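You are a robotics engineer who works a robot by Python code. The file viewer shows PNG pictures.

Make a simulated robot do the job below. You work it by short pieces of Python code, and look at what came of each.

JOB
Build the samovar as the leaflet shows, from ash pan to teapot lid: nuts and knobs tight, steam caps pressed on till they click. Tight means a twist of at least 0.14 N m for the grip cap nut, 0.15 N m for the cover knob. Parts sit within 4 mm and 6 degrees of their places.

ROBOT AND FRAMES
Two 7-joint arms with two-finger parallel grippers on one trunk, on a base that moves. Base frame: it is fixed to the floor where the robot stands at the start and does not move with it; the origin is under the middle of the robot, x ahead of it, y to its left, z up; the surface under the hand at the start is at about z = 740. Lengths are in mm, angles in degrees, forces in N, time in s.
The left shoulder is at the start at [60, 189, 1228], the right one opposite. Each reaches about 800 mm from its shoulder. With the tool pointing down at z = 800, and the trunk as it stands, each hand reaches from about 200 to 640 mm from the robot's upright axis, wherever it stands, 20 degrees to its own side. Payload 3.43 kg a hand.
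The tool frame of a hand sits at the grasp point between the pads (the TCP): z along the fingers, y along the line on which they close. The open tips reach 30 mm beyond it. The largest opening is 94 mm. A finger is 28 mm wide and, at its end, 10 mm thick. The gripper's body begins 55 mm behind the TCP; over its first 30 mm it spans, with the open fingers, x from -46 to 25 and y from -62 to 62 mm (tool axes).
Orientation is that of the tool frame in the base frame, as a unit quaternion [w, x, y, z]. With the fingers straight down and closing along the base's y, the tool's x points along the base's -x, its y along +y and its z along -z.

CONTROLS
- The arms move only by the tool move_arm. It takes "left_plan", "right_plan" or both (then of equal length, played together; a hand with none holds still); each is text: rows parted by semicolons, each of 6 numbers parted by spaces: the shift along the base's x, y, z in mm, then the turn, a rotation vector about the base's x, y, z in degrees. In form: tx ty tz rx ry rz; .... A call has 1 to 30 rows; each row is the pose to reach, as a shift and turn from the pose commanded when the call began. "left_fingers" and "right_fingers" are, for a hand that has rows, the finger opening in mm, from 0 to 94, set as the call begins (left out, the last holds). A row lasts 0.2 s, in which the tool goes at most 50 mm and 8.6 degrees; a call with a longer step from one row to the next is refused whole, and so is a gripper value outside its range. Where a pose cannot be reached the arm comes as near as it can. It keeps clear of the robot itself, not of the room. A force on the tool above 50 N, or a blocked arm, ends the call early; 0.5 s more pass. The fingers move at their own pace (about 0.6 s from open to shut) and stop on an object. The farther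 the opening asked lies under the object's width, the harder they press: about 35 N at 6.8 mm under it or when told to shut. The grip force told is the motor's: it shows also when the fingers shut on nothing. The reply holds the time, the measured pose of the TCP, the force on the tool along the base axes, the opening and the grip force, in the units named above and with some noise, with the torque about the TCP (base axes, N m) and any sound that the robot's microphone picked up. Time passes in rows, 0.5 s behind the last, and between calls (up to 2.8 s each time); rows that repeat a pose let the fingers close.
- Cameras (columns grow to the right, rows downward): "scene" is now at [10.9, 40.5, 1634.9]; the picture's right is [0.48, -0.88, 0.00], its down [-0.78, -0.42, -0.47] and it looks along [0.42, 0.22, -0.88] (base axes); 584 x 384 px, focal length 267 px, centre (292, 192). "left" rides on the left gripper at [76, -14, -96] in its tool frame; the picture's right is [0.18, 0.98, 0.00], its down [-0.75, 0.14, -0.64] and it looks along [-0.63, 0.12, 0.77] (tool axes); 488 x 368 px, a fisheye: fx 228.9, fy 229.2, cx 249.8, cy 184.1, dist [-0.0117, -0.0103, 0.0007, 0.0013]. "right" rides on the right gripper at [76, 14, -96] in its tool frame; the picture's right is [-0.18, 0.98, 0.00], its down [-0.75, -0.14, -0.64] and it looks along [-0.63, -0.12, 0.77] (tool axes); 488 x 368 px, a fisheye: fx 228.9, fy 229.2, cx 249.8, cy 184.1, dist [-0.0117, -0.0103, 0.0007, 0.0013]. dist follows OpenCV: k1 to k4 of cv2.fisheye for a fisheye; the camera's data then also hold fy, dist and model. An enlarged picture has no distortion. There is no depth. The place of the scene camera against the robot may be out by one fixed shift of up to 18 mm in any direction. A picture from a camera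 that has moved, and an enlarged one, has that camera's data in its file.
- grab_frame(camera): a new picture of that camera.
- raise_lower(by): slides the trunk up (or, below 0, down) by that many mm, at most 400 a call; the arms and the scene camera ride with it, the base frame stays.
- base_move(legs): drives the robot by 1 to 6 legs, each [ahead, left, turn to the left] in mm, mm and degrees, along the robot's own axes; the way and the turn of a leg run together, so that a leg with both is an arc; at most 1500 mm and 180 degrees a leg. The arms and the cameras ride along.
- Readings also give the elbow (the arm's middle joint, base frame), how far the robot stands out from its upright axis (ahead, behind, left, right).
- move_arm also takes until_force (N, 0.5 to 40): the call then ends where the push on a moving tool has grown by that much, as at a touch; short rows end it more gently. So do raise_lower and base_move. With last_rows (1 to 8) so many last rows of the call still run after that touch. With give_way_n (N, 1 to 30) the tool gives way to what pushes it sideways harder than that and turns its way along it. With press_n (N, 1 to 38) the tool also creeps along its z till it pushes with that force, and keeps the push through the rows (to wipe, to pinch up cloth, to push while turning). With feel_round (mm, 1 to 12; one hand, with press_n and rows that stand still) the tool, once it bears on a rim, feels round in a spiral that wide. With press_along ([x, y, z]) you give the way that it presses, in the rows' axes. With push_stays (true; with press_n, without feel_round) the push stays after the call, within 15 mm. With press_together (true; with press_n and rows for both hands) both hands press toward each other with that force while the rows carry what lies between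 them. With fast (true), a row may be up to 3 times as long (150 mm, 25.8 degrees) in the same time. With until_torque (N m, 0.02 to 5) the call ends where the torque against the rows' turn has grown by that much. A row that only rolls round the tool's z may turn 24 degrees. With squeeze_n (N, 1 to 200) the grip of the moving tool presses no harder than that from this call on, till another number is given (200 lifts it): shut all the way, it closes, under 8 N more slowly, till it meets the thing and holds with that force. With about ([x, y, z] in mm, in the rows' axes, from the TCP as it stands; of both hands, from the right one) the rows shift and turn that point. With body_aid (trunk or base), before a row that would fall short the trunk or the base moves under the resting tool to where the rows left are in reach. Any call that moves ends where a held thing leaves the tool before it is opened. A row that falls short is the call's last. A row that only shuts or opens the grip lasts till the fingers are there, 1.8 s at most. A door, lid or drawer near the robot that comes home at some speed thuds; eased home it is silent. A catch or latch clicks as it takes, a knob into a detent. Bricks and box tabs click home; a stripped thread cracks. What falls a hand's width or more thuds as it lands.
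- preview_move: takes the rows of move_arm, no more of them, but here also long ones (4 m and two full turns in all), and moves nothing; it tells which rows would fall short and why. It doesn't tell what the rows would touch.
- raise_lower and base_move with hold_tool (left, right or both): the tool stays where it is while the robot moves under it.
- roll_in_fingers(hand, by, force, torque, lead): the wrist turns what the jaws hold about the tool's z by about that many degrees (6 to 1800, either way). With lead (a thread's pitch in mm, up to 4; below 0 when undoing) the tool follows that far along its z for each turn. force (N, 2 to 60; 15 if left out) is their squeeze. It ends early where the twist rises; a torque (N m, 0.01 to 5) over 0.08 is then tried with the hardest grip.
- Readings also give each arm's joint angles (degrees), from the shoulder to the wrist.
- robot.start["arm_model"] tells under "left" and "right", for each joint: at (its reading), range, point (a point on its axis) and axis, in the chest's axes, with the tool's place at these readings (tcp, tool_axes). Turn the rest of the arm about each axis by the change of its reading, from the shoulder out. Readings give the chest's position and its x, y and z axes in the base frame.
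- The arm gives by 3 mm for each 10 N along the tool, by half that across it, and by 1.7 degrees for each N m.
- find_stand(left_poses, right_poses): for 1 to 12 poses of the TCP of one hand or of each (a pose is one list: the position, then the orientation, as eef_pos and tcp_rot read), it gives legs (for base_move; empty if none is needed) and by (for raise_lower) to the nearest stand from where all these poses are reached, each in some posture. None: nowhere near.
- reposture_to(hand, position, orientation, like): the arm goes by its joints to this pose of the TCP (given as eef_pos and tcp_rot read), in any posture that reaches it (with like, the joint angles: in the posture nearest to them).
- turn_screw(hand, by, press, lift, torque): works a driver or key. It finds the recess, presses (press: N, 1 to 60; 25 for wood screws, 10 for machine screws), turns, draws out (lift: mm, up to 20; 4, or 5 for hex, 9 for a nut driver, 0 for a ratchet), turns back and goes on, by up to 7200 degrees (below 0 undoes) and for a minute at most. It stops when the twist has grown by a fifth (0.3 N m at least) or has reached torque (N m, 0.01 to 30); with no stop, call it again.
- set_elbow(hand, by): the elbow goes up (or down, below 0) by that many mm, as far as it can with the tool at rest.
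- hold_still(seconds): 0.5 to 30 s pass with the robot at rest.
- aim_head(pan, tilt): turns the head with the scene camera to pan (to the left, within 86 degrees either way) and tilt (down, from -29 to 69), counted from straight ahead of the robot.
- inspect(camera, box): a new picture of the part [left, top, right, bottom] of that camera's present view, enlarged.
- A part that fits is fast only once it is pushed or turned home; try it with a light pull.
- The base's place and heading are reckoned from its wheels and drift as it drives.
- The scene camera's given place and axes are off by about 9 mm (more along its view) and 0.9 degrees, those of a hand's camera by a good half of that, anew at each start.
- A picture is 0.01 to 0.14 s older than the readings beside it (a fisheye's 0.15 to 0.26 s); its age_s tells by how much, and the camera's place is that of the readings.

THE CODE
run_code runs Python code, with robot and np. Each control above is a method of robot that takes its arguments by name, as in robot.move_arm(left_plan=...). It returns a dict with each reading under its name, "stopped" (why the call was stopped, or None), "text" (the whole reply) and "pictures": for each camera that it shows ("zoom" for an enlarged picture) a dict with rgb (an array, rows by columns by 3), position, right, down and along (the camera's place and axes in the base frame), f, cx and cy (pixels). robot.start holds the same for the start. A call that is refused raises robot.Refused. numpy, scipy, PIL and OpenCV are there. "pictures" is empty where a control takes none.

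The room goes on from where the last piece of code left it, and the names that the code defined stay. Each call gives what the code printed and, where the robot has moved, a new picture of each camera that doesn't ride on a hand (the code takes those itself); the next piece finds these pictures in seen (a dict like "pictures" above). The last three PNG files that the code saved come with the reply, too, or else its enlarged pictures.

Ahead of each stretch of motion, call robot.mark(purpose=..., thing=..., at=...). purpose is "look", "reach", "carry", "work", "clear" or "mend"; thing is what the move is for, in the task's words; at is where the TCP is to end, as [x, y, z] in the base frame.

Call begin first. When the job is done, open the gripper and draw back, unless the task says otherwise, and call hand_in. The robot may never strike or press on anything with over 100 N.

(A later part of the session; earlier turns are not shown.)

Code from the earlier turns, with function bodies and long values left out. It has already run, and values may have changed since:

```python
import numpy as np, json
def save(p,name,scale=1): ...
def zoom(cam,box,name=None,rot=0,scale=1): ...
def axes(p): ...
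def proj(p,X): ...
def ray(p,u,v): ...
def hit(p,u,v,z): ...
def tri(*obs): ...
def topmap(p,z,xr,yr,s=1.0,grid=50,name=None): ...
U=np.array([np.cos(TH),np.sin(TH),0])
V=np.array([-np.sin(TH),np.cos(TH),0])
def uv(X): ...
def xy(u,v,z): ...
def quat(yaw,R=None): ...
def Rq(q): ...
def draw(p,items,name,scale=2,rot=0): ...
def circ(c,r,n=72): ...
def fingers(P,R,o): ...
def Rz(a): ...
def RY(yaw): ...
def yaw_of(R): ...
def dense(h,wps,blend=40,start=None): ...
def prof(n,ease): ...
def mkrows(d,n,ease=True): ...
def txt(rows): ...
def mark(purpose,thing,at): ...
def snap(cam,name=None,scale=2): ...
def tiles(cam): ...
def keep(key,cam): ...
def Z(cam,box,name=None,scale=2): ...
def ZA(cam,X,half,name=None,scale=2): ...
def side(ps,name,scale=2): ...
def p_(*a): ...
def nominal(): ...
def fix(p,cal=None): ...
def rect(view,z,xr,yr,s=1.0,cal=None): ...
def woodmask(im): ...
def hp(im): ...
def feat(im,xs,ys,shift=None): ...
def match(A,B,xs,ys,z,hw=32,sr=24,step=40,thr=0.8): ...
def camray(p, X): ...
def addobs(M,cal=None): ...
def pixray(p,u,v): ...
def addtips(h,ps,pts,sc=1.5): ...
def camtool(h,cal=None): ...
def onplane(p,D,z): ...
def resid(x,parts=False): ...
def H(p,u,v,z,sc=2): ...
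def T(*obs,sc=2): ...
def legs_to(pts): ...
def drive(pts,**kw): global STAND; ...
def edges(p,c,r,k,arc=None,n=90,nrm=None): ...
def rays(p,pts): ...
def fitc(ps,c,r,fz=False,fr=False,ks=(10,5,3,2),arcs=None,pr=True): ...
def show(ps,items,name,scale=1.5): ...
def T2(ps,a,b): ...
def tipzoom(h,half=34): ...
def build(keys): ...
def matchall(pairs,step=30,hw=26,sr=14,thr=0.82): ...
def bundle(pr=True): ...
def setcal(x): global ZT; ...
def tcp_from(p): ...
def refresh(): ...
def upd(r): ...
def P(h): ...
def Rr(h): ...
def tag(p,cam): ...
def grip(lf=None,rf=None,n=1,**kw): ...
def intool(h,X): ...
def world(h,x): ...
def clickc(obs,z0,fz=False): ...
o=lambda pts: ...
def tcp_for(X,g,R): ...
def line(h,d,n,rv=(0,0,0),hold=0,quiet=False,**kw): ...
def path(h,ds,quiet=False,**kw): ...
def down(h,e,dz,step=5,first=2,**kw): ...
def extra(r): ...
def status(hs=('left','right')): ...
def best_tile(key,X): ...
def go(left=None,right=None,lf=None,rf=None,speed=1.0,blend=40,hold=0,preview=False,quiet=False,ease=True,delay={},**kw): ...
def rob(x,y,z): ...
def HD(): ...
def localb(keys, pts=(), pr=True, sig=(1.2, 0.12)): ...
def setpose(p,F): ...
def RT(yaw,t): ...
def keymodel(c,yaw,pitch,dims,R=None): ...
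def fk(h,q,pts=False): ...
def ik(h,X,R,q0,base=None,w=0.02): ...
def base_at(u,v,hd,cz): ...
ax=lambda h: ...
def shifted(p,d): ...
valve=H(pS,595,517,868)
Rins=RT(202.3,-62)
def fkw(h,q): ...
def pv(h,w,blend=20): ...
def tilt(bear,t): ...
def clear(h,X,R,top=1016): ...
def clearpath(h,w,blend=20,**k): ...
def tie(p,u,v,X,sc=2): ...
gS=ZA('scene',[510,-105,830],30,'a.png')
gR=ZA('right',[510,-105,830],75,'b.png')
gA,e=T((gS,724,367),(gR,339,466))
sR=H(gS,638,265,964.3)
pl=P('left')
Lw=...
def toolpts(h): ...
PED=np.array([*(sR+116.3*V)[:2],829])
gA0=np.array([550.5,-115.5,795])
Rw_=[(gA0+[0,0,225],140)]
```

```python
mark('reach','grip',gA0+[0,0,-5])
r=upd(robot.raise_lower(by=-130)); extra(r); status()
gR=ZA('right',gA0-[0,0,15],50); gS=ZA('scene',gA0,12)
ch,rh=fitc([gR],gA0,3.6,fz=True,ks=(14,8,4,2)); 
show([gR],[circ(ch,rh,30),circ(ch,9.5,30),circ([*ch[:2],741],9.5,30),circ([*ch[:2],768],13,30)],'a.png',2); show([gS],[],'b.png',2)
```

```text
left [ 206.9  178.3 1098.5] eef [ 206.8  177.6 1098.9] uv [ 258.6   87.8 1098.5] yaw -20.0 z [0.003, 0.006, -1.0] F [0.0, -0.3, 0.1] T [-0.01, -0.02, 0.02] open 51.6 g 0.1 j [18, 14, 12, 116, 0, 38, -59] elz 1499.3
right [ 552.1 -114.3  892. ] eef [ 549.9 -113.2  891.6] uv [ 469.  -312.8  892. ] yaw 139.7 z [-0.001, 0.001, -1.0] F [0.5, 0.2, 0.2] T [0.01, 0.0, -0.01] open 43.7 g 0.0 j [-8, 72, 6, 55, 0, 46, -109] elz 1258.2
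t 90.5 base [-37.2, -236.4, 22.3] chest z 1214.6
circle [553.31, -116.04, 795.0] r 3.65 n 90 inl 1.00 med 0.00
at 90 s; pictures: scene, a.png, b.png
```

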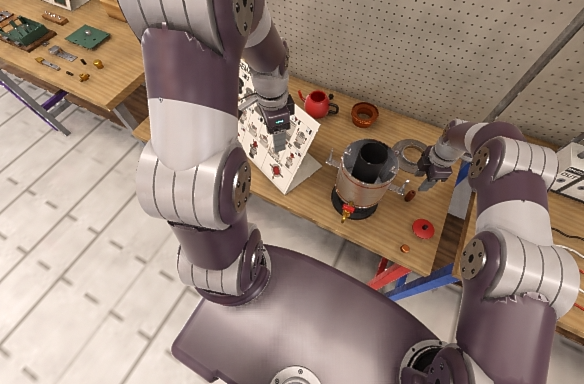

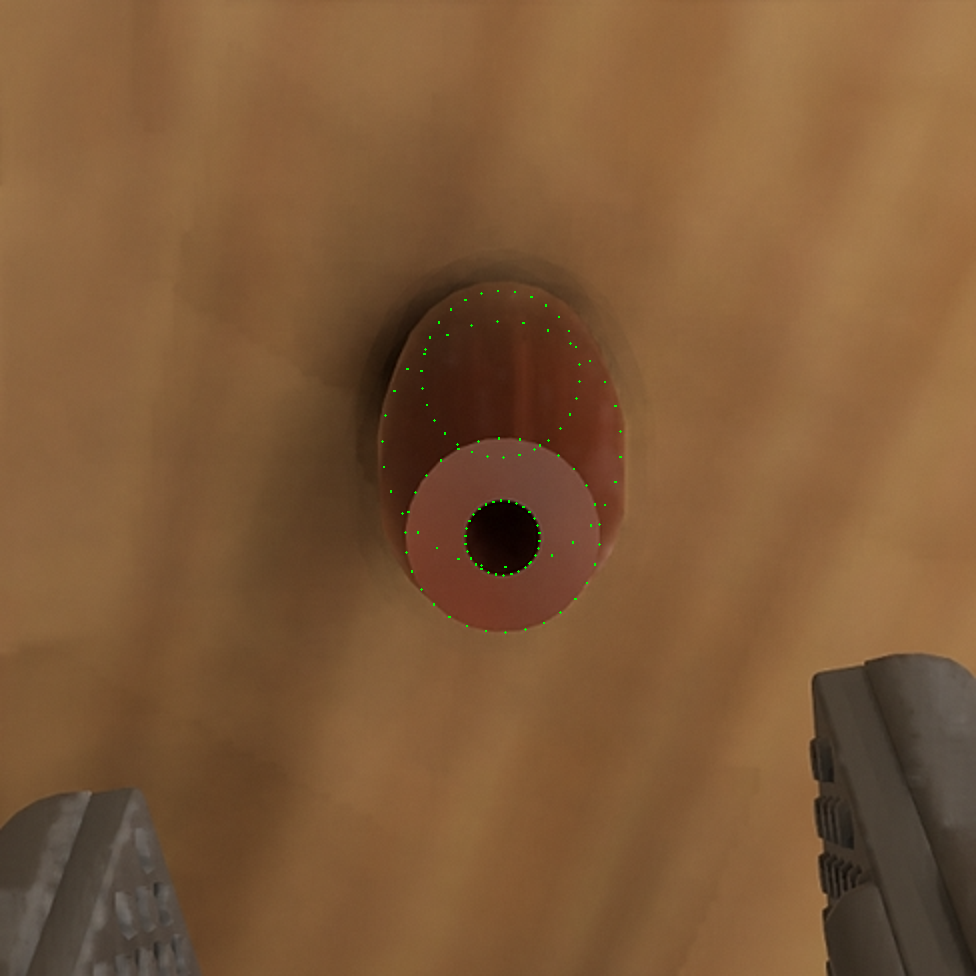

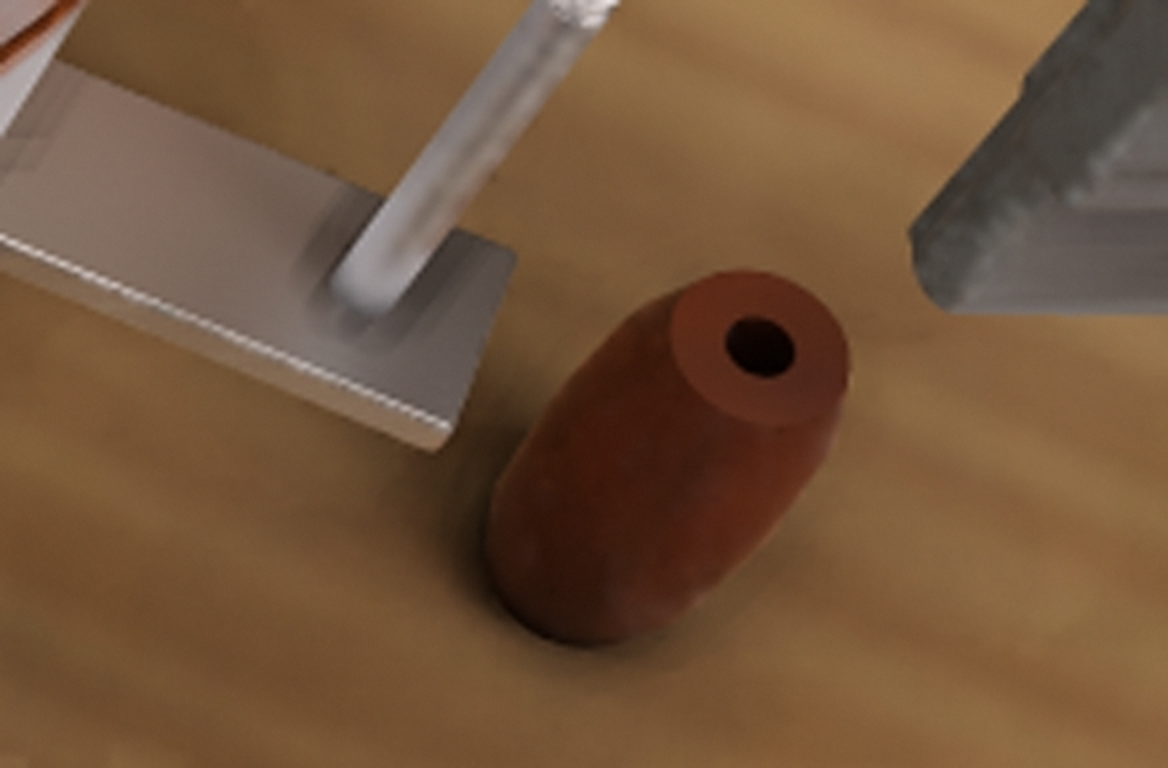

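```python
for zt in (793,795,797,799):
    c,r=fitc([gR],H(gR,503,537,zt),9.5,fz=True,ks=(3,2),pr=False); cs=H(gS,760,346,zt)
    print(zt,c,round(r,2),'bottom r: hand',np.linalg.norm((H(gR,502,282,741)-c)[:2]).round(2),'scene',[np.linalg.norm((H(gS,u,v,741)-cs)[:2]).round(2) for u,v in ((585,646),(520,620),(560,642))])
```

```text
793 [ 552.8 -115.5  793. ] 9.57 bottom r: hand 11.15 scene [np.float64(10.81), np.float64(11.11), np.float64(11.06)]
795 [ 553.3 -116.1  795. ] 9.47 bottom r: hand 10.43 scene [np.float64(9.65), np.float64(9.67), np.float64(9.72)]
797 [ 553.8 -116.6  797. ] 9.37 bottom r: hand 9.71 scene [np.float64(8.59), np.float64(8.24), np.float64(8.41)]
799 [ 554.3 -117.2  799. ] 9.26 bottom r: hand 8.98 scene [np.float64(7.65), np.float64(6.81), np.float64(7.16)]
at 90 s; pictures: none, as the robot has not moved
```

```python
w=[([553.5,-116.3,850],139.7),[553.5,-116.3,790]]
if 'every row' in go(right=w,preview=True):
    go(right=w,speed=0.8,blend=10)
    grip(rf=0)
    gR=ZA('right',world('right',[0,0,10]),60); gS=ZA('scene',gA0,12)
    ch,rh=fitc([gR],[553.5,-116.3,796],3.63,fz=True,ks=(25,14,8,4,2)); print(intool('right',ch))
    show([gR],[circ(ch,rh,30),circ(ch,9.45,30),circ([*ch[:2],741],9.45,30),circ([*ch[:2],768.5],13,30)],'a.png',2); show([gS],[],'b.png',2)
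```

```text
4 every row is in reach
right [ 552.4 -117.2  787.2] eef [ 552.  -117.3  788. ] uv [ 468.3 -315.6  787.2] yaw 139.8 z [0.0, -0.003, -1.0] F [-0.5, 0.5, -0.3] T [0.0, 0.0, 0.01] open 43.7 g 0.0 j [-8, 94, 2, 37, 0, 47, -109] elz 1151.6
t 91.8 base [-37.2, -236.4, 22.3] chest z 1214.6
right [ 553.1 -116.7  786.2] eef [ 552.5 -117.5  787.9] uv [ 469.1 -315.4  786.2] yaw 139.8 z [-0.0, -0.003, -1.0] F [0.4, -0.2, 0.1] T [0.01, 0.02, -0.03] open 23.8 g 34.5 j [-8, 94, 2, 37, 0, 47, -109] elz 1153.0
t 92.3 base [-37.2, -236.4, 22.3] chest z 1214.6
circle [553.49, -117.33, 796.0] r 3.60 n 90 inl 1.00 med 0.03
[ 0.7  0.3 -9.8]
at 92 s; pictures: scene, a.png, b.png
```

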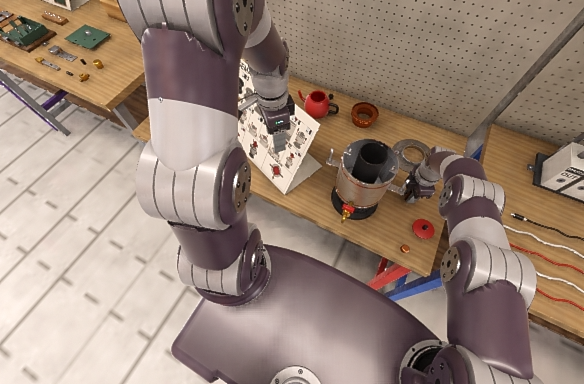

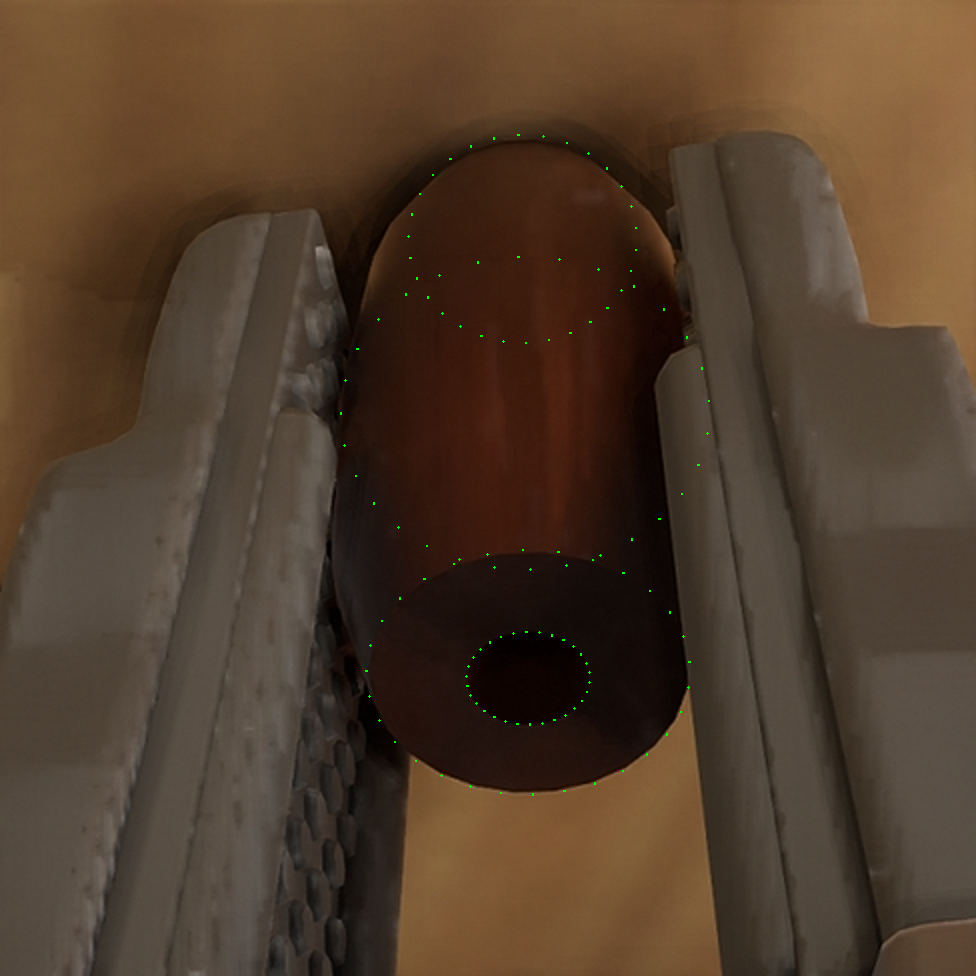

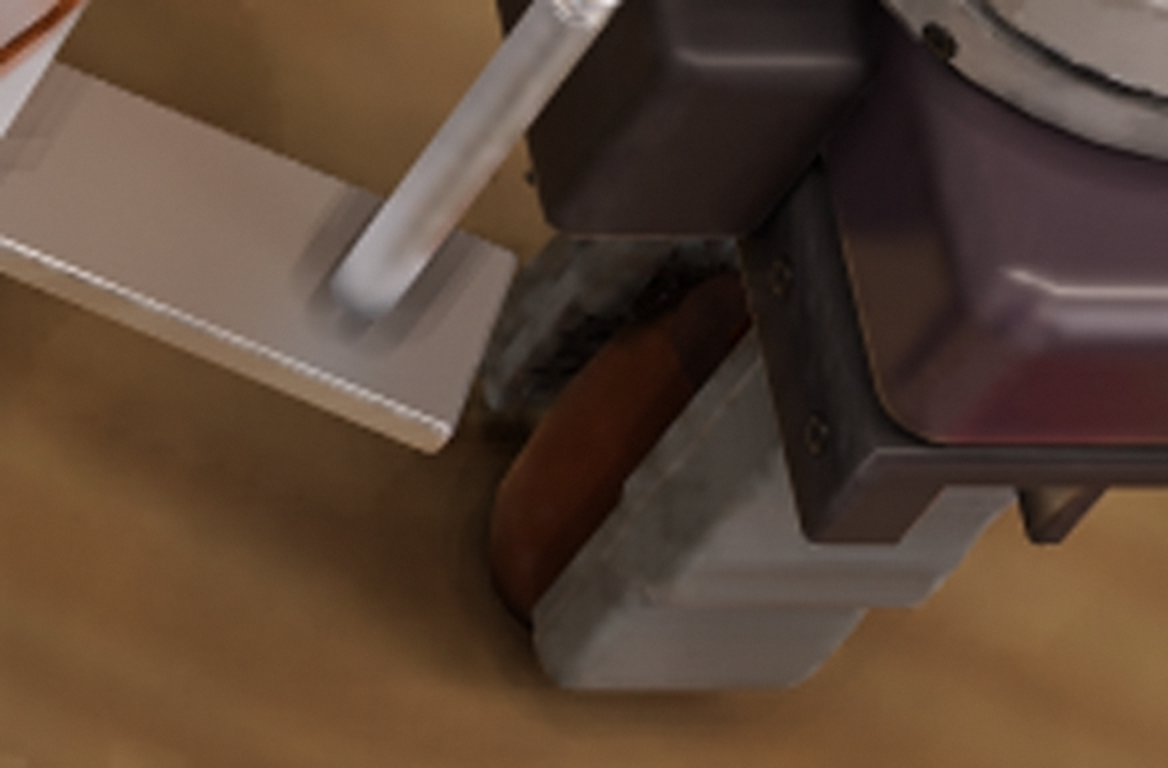

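```python
G_gt=np.array([0.4,0.3,-9.4]); G_gb=G_gt+[0,0,55]
Rg=RY(112.3); hv=tcp_for(sR+[0,0,30],G_gb,Rg)
pr=P('right'); w=[pr+[0,0,190],(hv+[40,-8,32],120),(hv+[0,0,25],Rg),hv]
print(clearpath('right',w,20))
mark('carry','grip',hv-[0,0,94])
go(right=w,blend=20)
gR=ZA('right',sR+[0,0,15],50); gS=ZA('scene',sR+[0,0,10],14)
gb=world('right',G_gb); print(gb)
it=[circ(gb,9.45,30),circ(world('right',G_gt),3.6,30),circ(sR,3,30),circ(sR-[0,0,64],3,30)]
show([gR],it,'a.png',2); show([gS],it,'b.png',2)
```

```text
[ 21. 250.  25.]
right [ 449.8  -96.1 1040.6] eef [ 449.8  -97.3 1039.6] uv [ 381.  -257.6 1040.6] yaw 112.4 z [0.001, 0.001, -1.0] F [-0.3, -0.4, 0.3] T [0.02, 0.0, 0.04] open 23.8 g 35.1 j [-17, 38, 14, 83, 0, 45, -73] elz 1412.8
t 94.8 base [-37.2, -236.4, 22.2] chest z 1214.6
[449.7 -96.6 995. ]
at 95 s; pictures: scene, a.png, b.png
```

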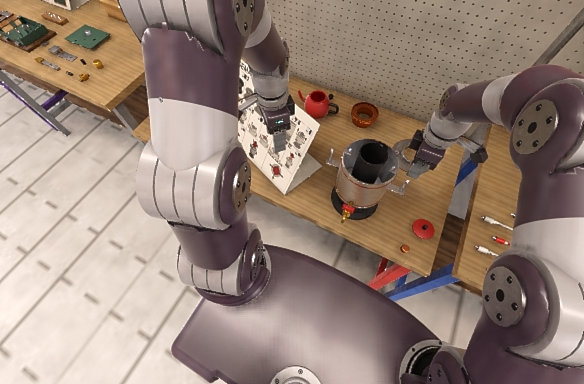

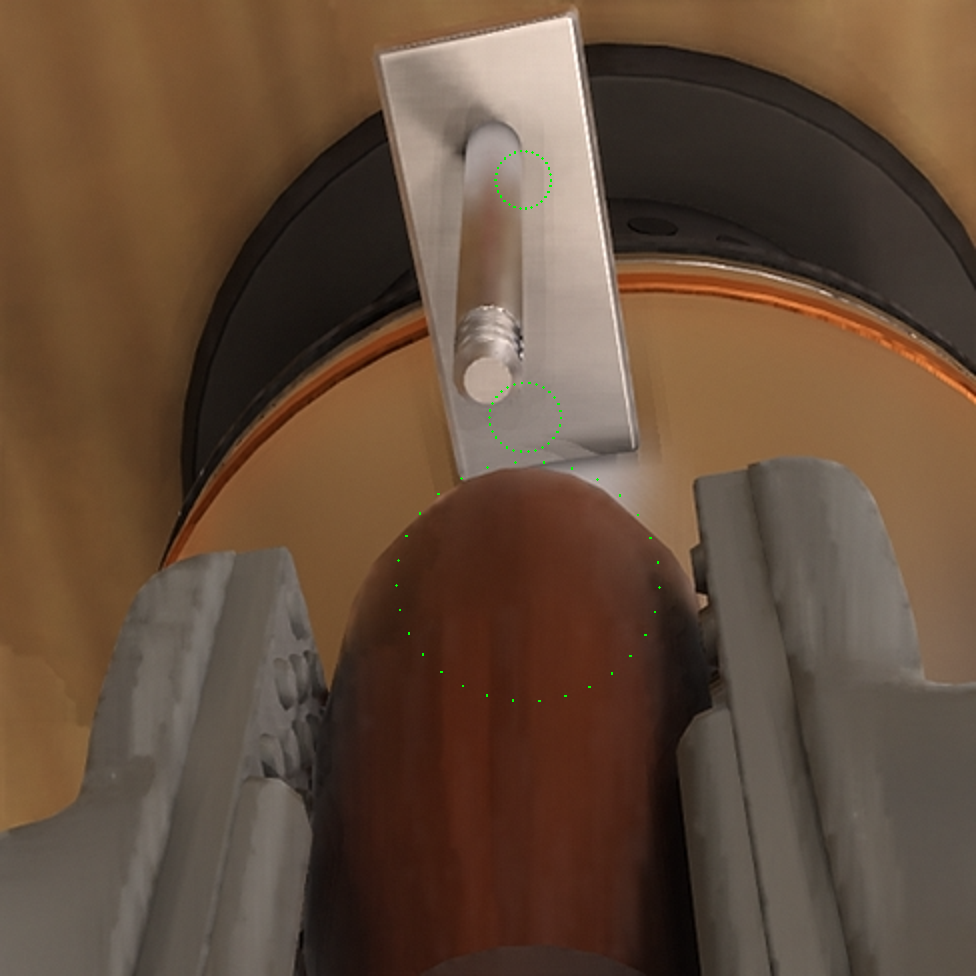

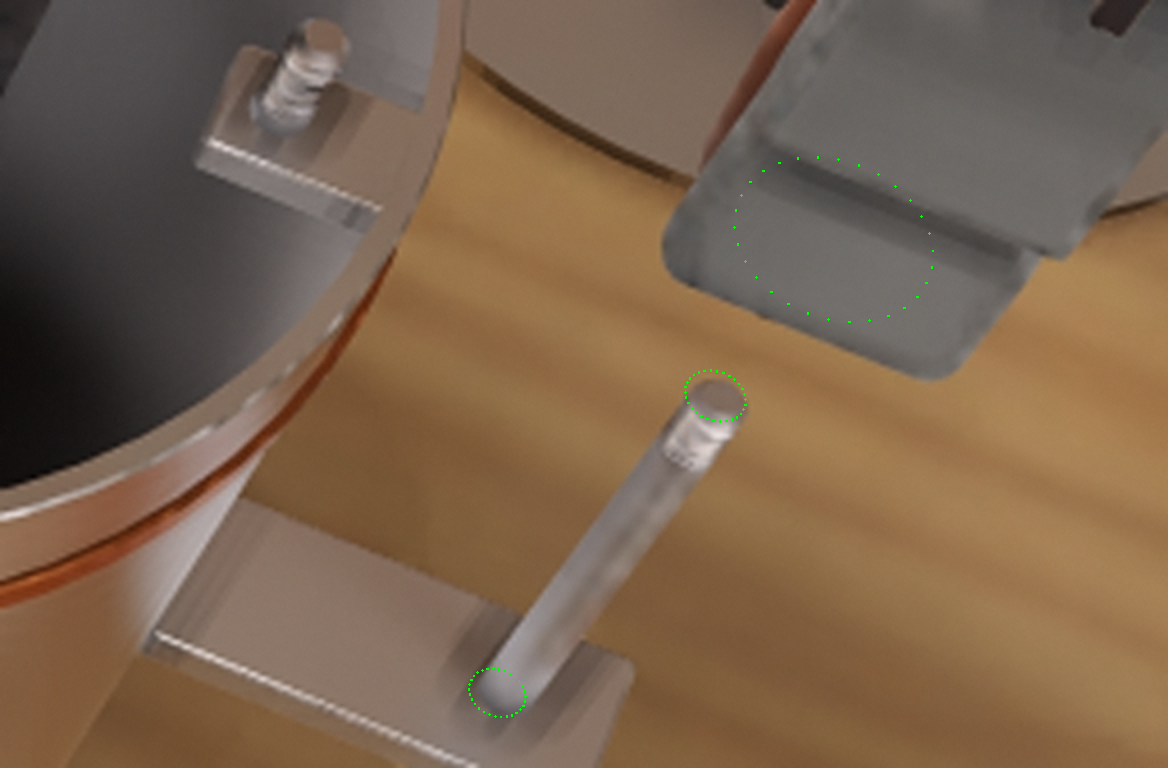

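```python
print('S+R',T((gR,488,380),(gS,717,399)),T((gR,493,149),(gS,498,692)))
for z in (961,963,965): w=H(gR,488,380,z); print(z,w,intool('right',w))
gL=ZA('left',sR+[0,0,20],24)
tipc=[world('right',[sx*14,sy*22.8,30]) for sx in (-1,1) for sy in (-1,1)]
show([gL],it+tipc,'a.png',2); show([gS],it+tipc,'b.png',2)
```

```text
S+R (array([453.2, -96.4, 959.1]), [0.5, 0.5]) (array([453.5, -96.4, 894.6]), [0.8, 0.8])
961 [453.2 -97.6 961. ] [ 2.7 -2.6 79.6]
963 [453.4 -98.4 963. ] [ 3.5 -2.4 77.6]
965 [453.5 -99.1 965. ] [ 4.2 -2.2 75.6]
at 95 s; pictures: a.png, b.png
```

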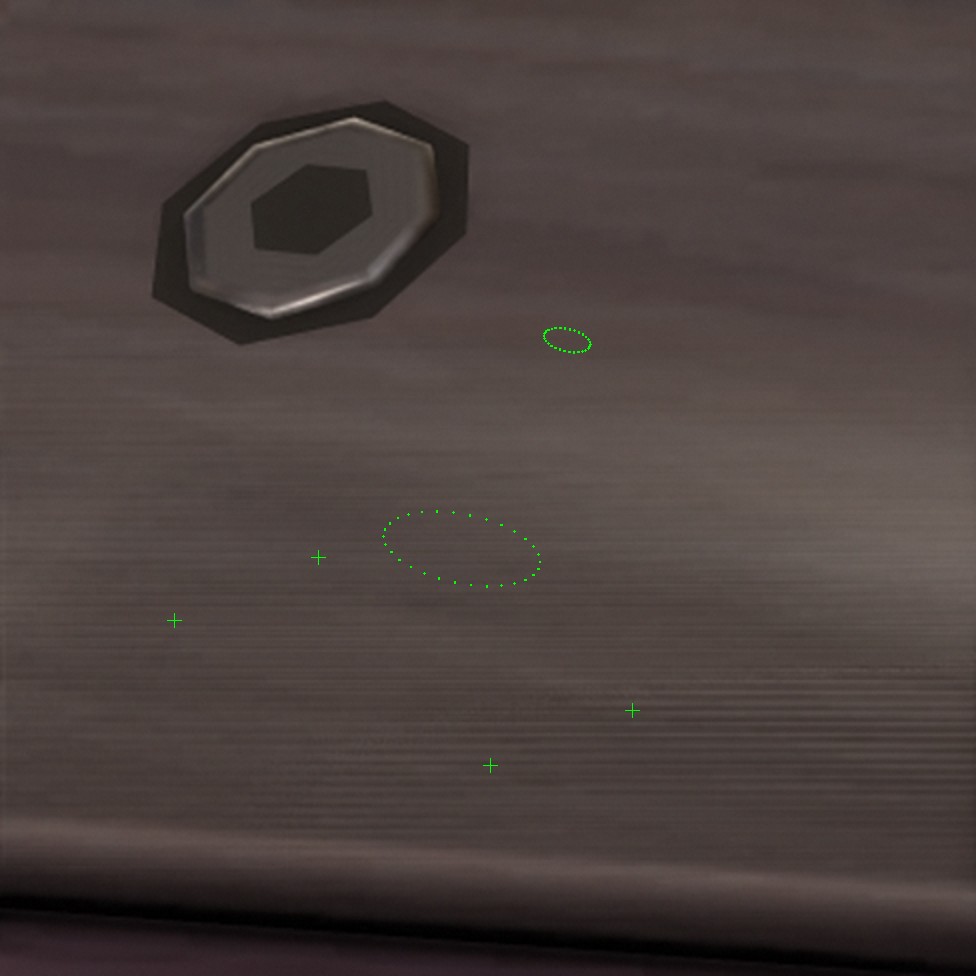

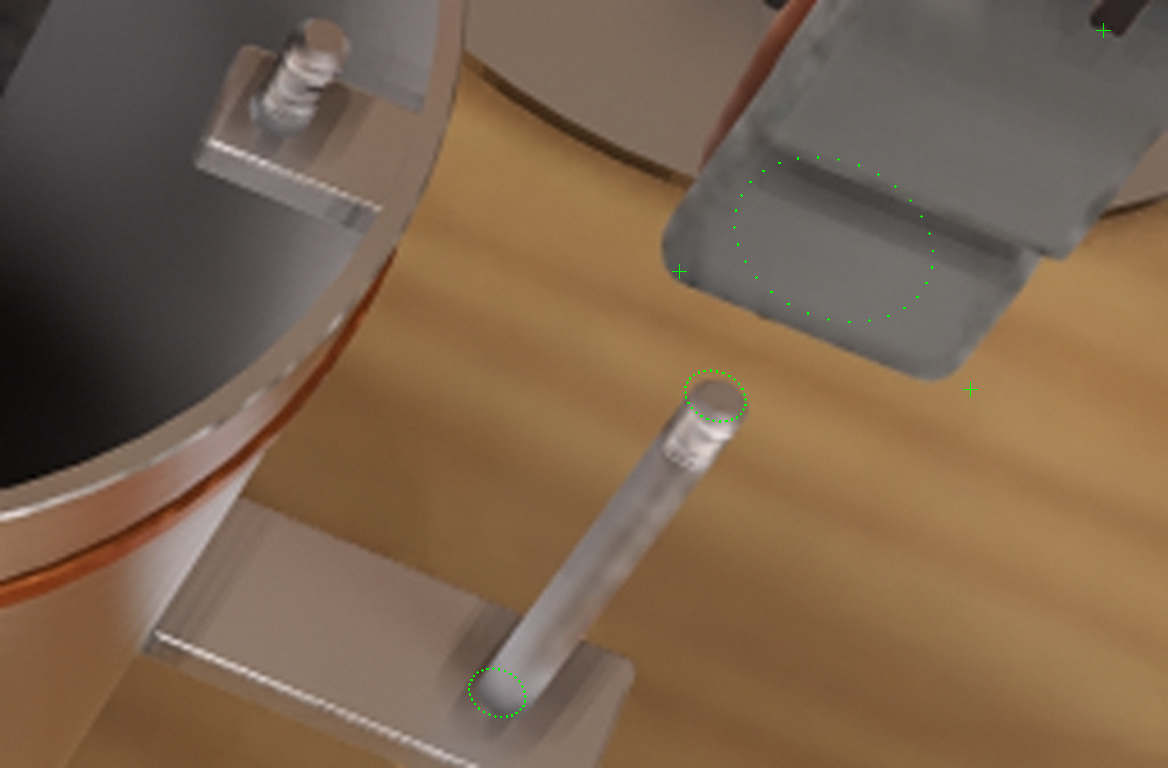

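```python
sR=np.array([453.3,-98.0,962]); z0=P('right')[2]
path('right',[[2.6,-1.3,-12],[3.7,-1.8,-26]])
gR=ZA('right',sR+[0,0,-5],50); gb=world('right',G_gb)
w=H(gR,493,149,898); 
show([gR],[circ(gb,9.45,30),circ([*gb[:2],898],3,30)],'a.png',2); print(gb)
```

```text
right [ 453.3  -96.7 1014. ] eef [ 450.4  -97.7 1015.8] uv [ 384.1 -259.5 1014. ] yaw 112.4 z [0.003, 0.001, -1.0] F [0.1, 0.2, -0.9] T [0.03, -0.02, -0.01] open 23.8 g 35.2 j [-17, 40, 15, 82, 0, 42, -74] elz 1399.8
t 95.6 base [-37.2, -236.4, 22.3] chest z 1214.6
[453.3 -97.2 968.4]
at 96 s; pictures: scene, a.png
```

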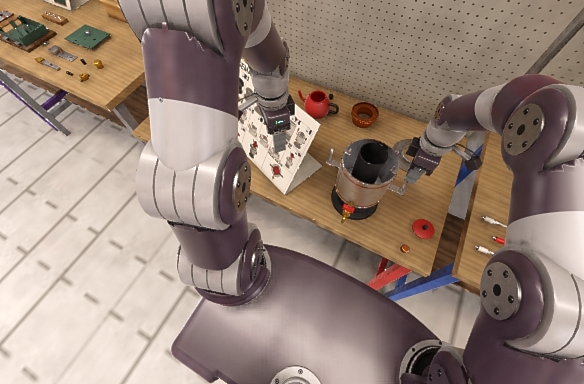

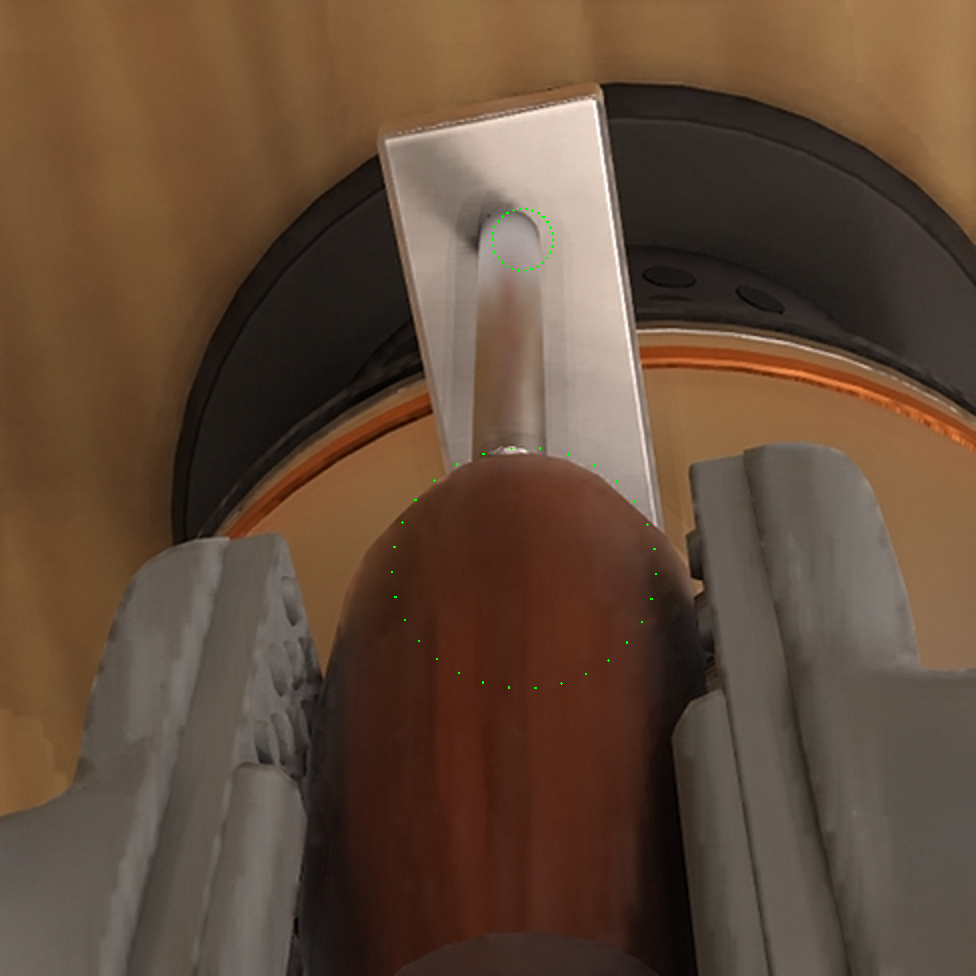

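```python
mark('work','grip',P('right')-[0,0,70]); z0=P('right')[2]
down('right',0.8*U,78,step=5,first=1,until_force=3.5)
print('went',z0-P('right')[2],world('right',G_gb))
gR=ZA('right',world('right',G_gb)-[0,0,5],60,'a.png')
```

```text
>> stopped in row 3 (right hand): the force on the tool changed by as much as was asked; the commanded pose now lies on the row's line, as far along as the tool got
right [ 452.7  -96.3 1010.8] eef [ 452.1  -96.2 1010.1] uv [ 383.6 -258.9 1010.8] yaw 112.4 z [0.001, 0.002, -1.0] F [0.5, -0.4, -0.4] T [-0.01, 0.02, 0.05] open 23.8 g 35.6 j [-17, 41, 15, 82, 0, 42, -74] elz 1394.1
t 96.7 base [-37.2, -236.4, 22.3] chest z 1214.5
went 3.2533123312870202 [452.6 -96.7 965.2]
at 97 s; pictures: scene, a.png
```

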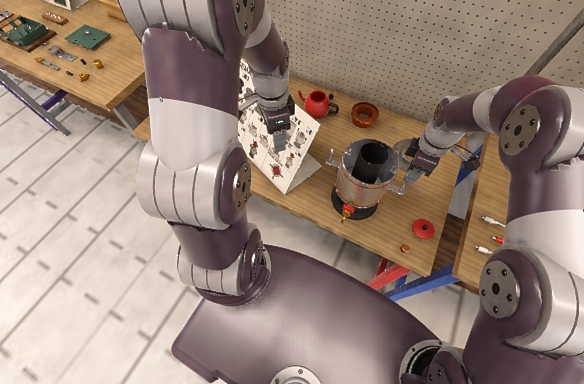

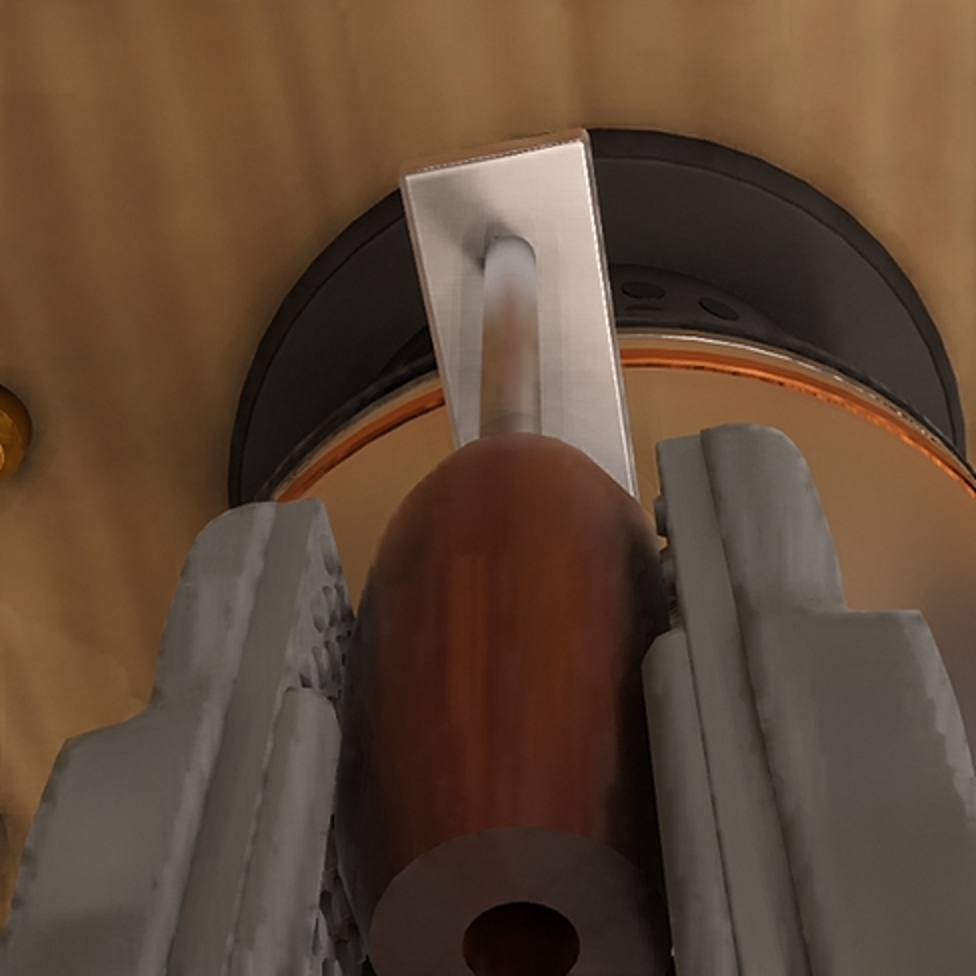

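```python
gb=world('right',G_gb); zb_=gb[2]-64.5
cb,rb=fitc([gR],H(gR,510,260,zb_),3,fz=True,fr=True,ks=(3,2),arcs=[(200,380)])
print('foot',H(gR,510,260,zb_),cb,'grip bottom',gb,'offset uv',uv(H(gR,510,260,zb_)-gb),uv(cb-gb))
c2,r2=fitc([gR],gb,9.45,fz=True,fr=True,ks=(5,3,2),arcs=[(245,335)]); print('bottom fit',uv(c2-gb))
gR2=ZA('right',world('right',G_gt),40); c3,r3=fitc([gR2],world('right',G_gt),3.6,fz=True,ks=(10,5,2)); print('top',intool('right',c3))
show([gR],[circ(c2,9.45,40),circ(cb,3,30),circ([*cb[:2],gb[2]-12],3,30)],'a.png',2)
```

```text
circle [453.48, -97.74, 900.65] r 3.00 n 90 inl 1.00 med 0.10
foot [453.8 -98.  900.7] [453.5 -97.7 900.7] grip bottom [452.6 -96.7 965.2] offset uv [  0.6  -1.6 -64.5] [  0.5  -1.3 -64.5]
circle [452.59, -96.25, 965.15] r 9.45 n 89 inl 1.00 med 0.04
bottom fit [ 0.2  0.4 -0. ]
circle [452.7, -96.75, 1020.15] r 3.62 n 90 inl 1.00 med 0.00
top [ 0.4  0.1 -9.4]
at 97 s; pictures: a.png
```

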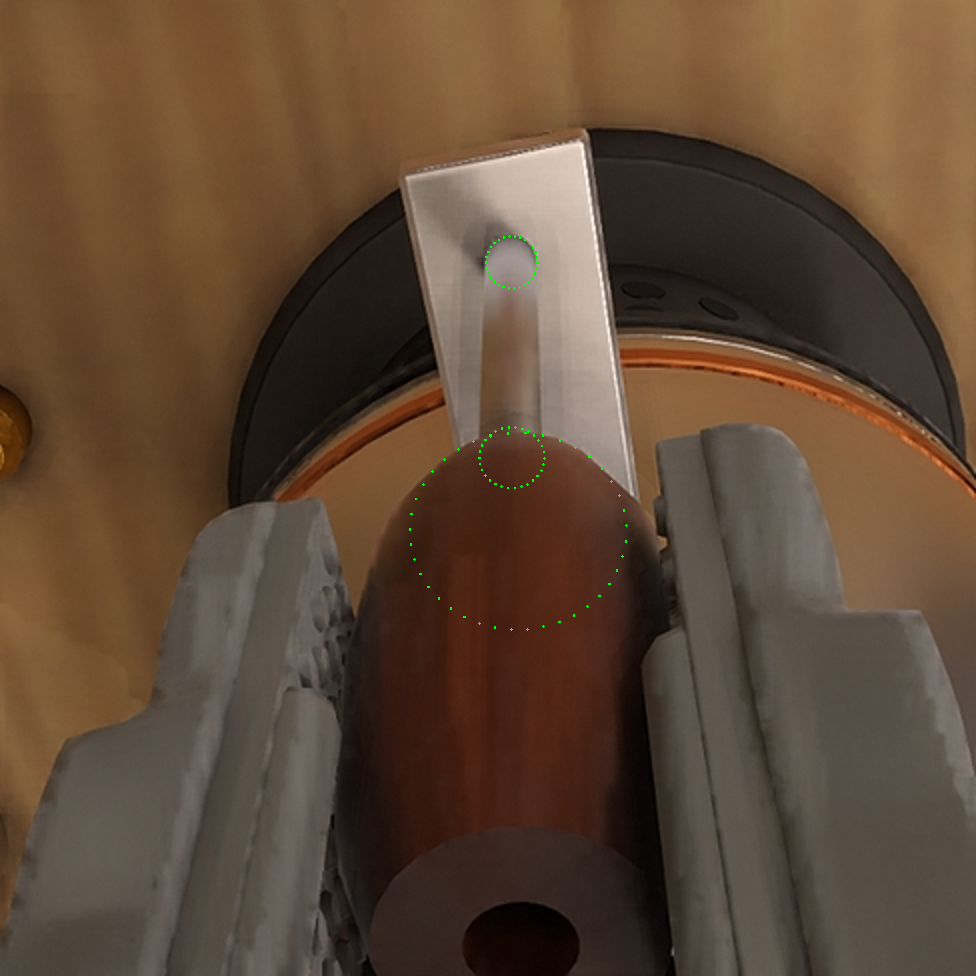

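```python
d=0.3*U-1.6*V; z0=P('right')[2]
path('right',[d+[0,0,0.3]]+[d+[0,0,-5*i] for i in range(1,15)],until_force=3.5)
print('went',z0-P('right')[2],world('right',G_gb))
gR=ZA('right',world('right',G_gb)-[0,0,-15],70,'a.png')
```

```text
>> stopped in row 5 (right hand): the force on the tool changed by as much as was asked; the commanded pose now lies on the row's line, as far along as the tool got
right [ 455.1  -96.9 1002. ] eef [ 453.9  -97.9 1001.7] uv [ 385.7 -260.4 1002. ] yaw 112.4 z [-0.002, 0.0, -1.0] F [-0.9, 0.3, -1.3] T [0.04, 0.02, -0.02] open 23.8 g 35.0 j [-16, 42, 15, 81, 0, 41, -74] elz 1388.5
t 98.2 base [-37.2, -236.4, 22.3] chest z 1214.5
went 8.776771346302667 [454.9 -97.4 956.4]
at 98 s; pictures: scene, a.png
```

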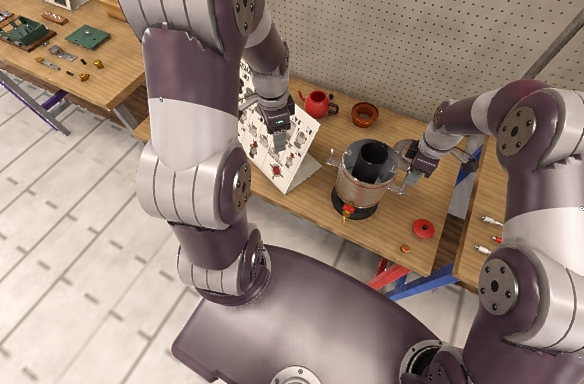

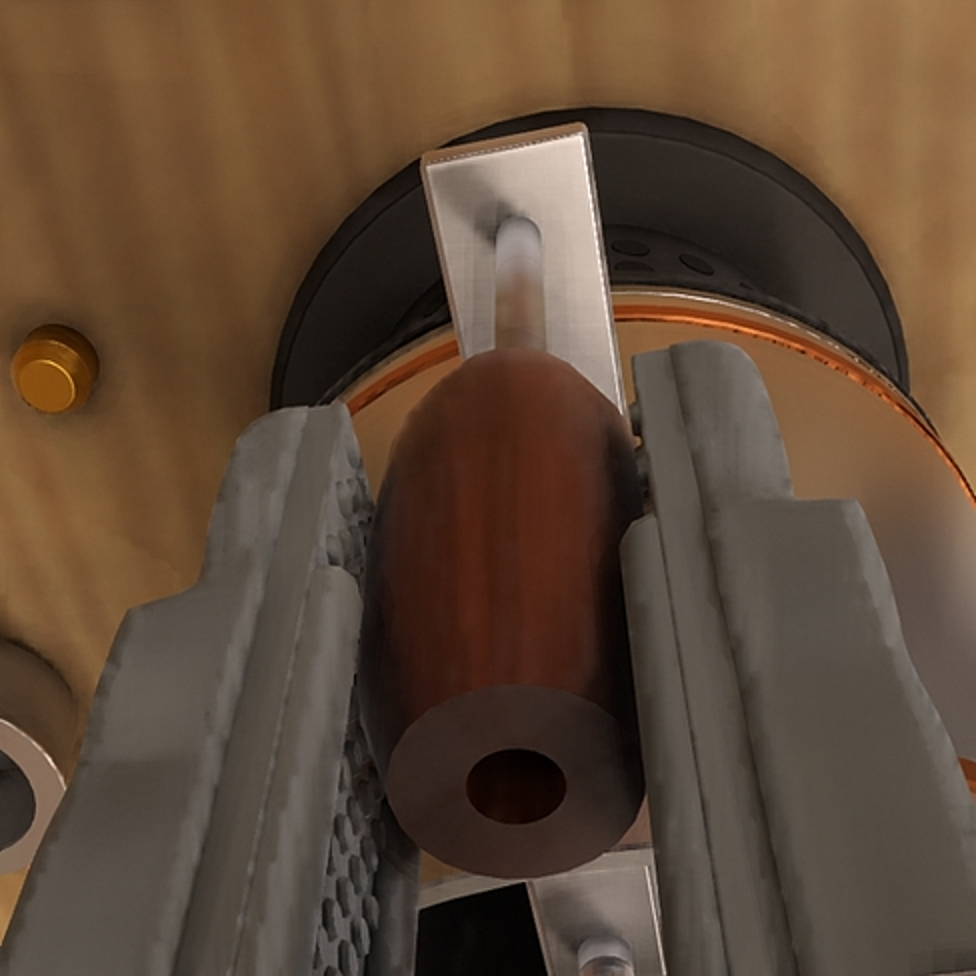

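```python
z0=P('right')[2]
path('right',[-0.6*U+[0,0,-5*i] for i in range(1,13)],until_force=7,give_way_n=2)
print('went',z0-P('right')[2],world('right',G_gb))
gR=ZA('right',world('right',G_gb)-[0,0,-25],70,'a.png'); gS=ZA('scene',sR-[0,0,30],16,'b.png')
```

```text
>> stopped in row 2 (right hand): the force on the tool changed by as much as was asked; the commanded pose now lies on the row's line, as far along as the tool got
right [ 456.9  -97.3 1000.7] eef [ 454.1  -97.8 1001.7] uv [ 387.2 -261.4 1000.7] yaw 112.5 z [-0.003, -0.002, -1.0] F [-0.5, -0.9, 0.3] T [-0.02, 0.08, 0.03] open 23.8 g 35.1 j [-16, 42, 15, 81, 0, 41, -74] elz 1388.5
t 99.0 base [-37.2, -236.4, 22.3] chest z 1214.4
went 1.2881707554060995 [456.7 -97.9 955.1]
at 99 s; pictures: scene, a.png, b.png
```

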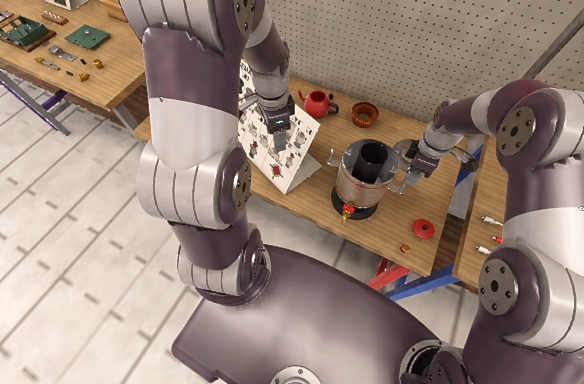

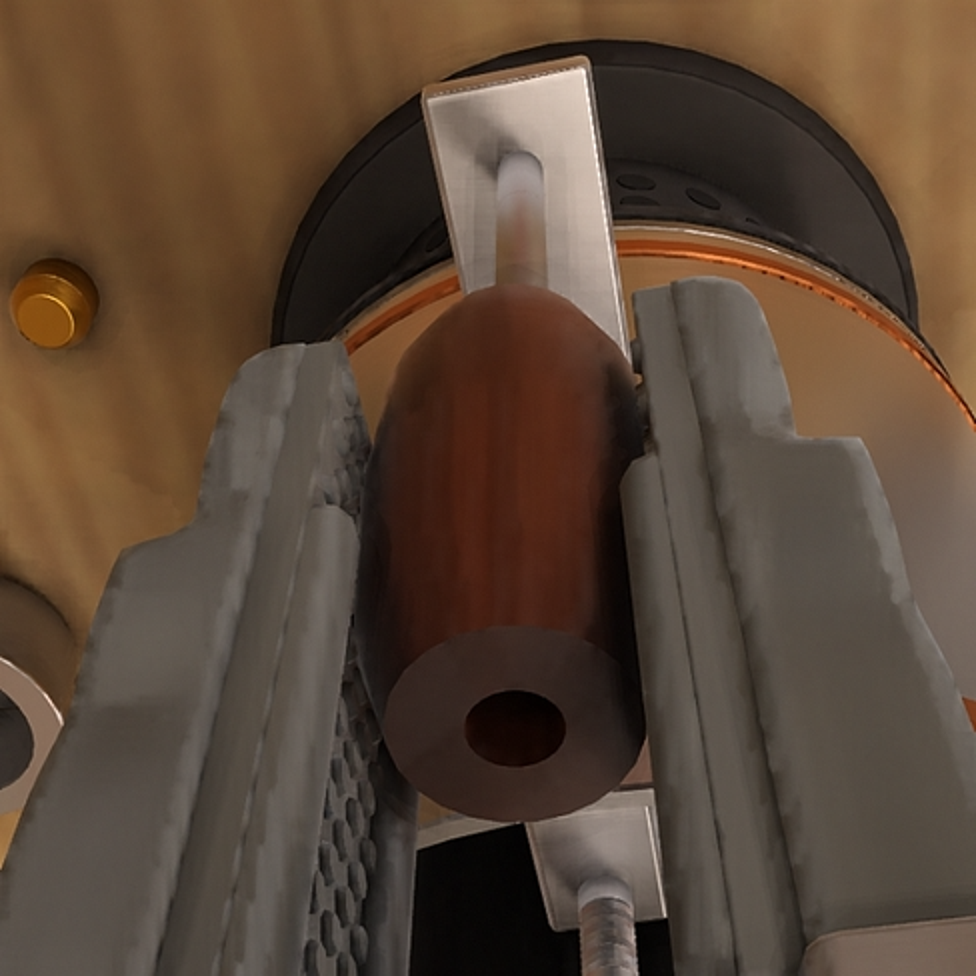

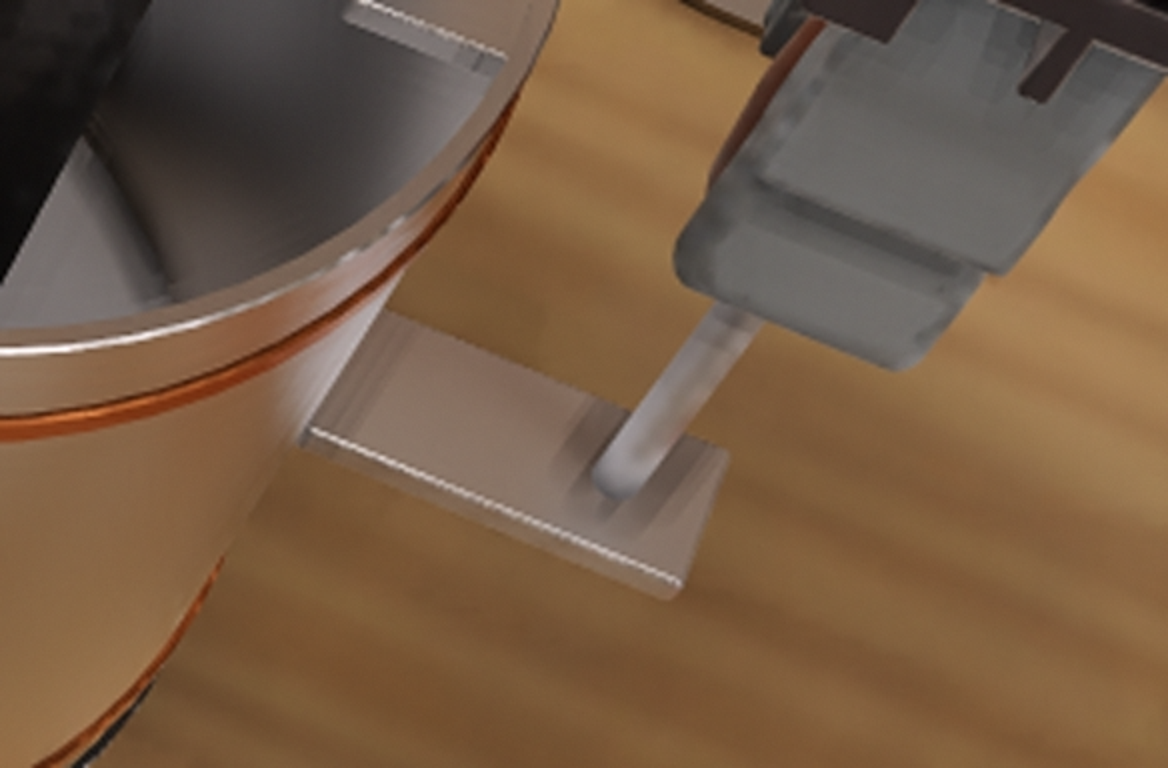

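```python
gR=ZA('right',world('right',G_gb)-[0,0,22],36)
gb=world('right',G_gb); zb_=gb[2]-55.5
c2,r2=fitc([gR],gb+0.4*V,9.45,fz=True,fr=True,ks=(6,3,2),arcs=[(245,335)]); print('bottom fit',uv(c2-gb))
cb,rb=fitc([gR],[*gb[:2],zb_],3,fz=True,fr=True,ks=(10,5,3,2),arcs=[(200,380)]); print('foot',uv(cb-gb),'rel',uv(cb-c2))
show([gR],[circ(c2,9.45,40),circ(cb,3,30),circ([*cb[:2],gb[2]-14],3,30),circ([*c2[:2],gb[2]-14],3.62,30)],'a.png',2)
```

```text
circle [456.66, -97.5, 955.09] r 9.45 n 88 inl 1.00 med 0.03
bottom fit [ 0.2  0.4 -0. ]
circle [455.29, -97.94, 899.59] r 3.00 n 89 inl 1.00 med 0.03
foot [ -1.3   0.5 -55.5] rel [ -1.4   0.1 -55.5]
at 99 s; pictures: a.png
```

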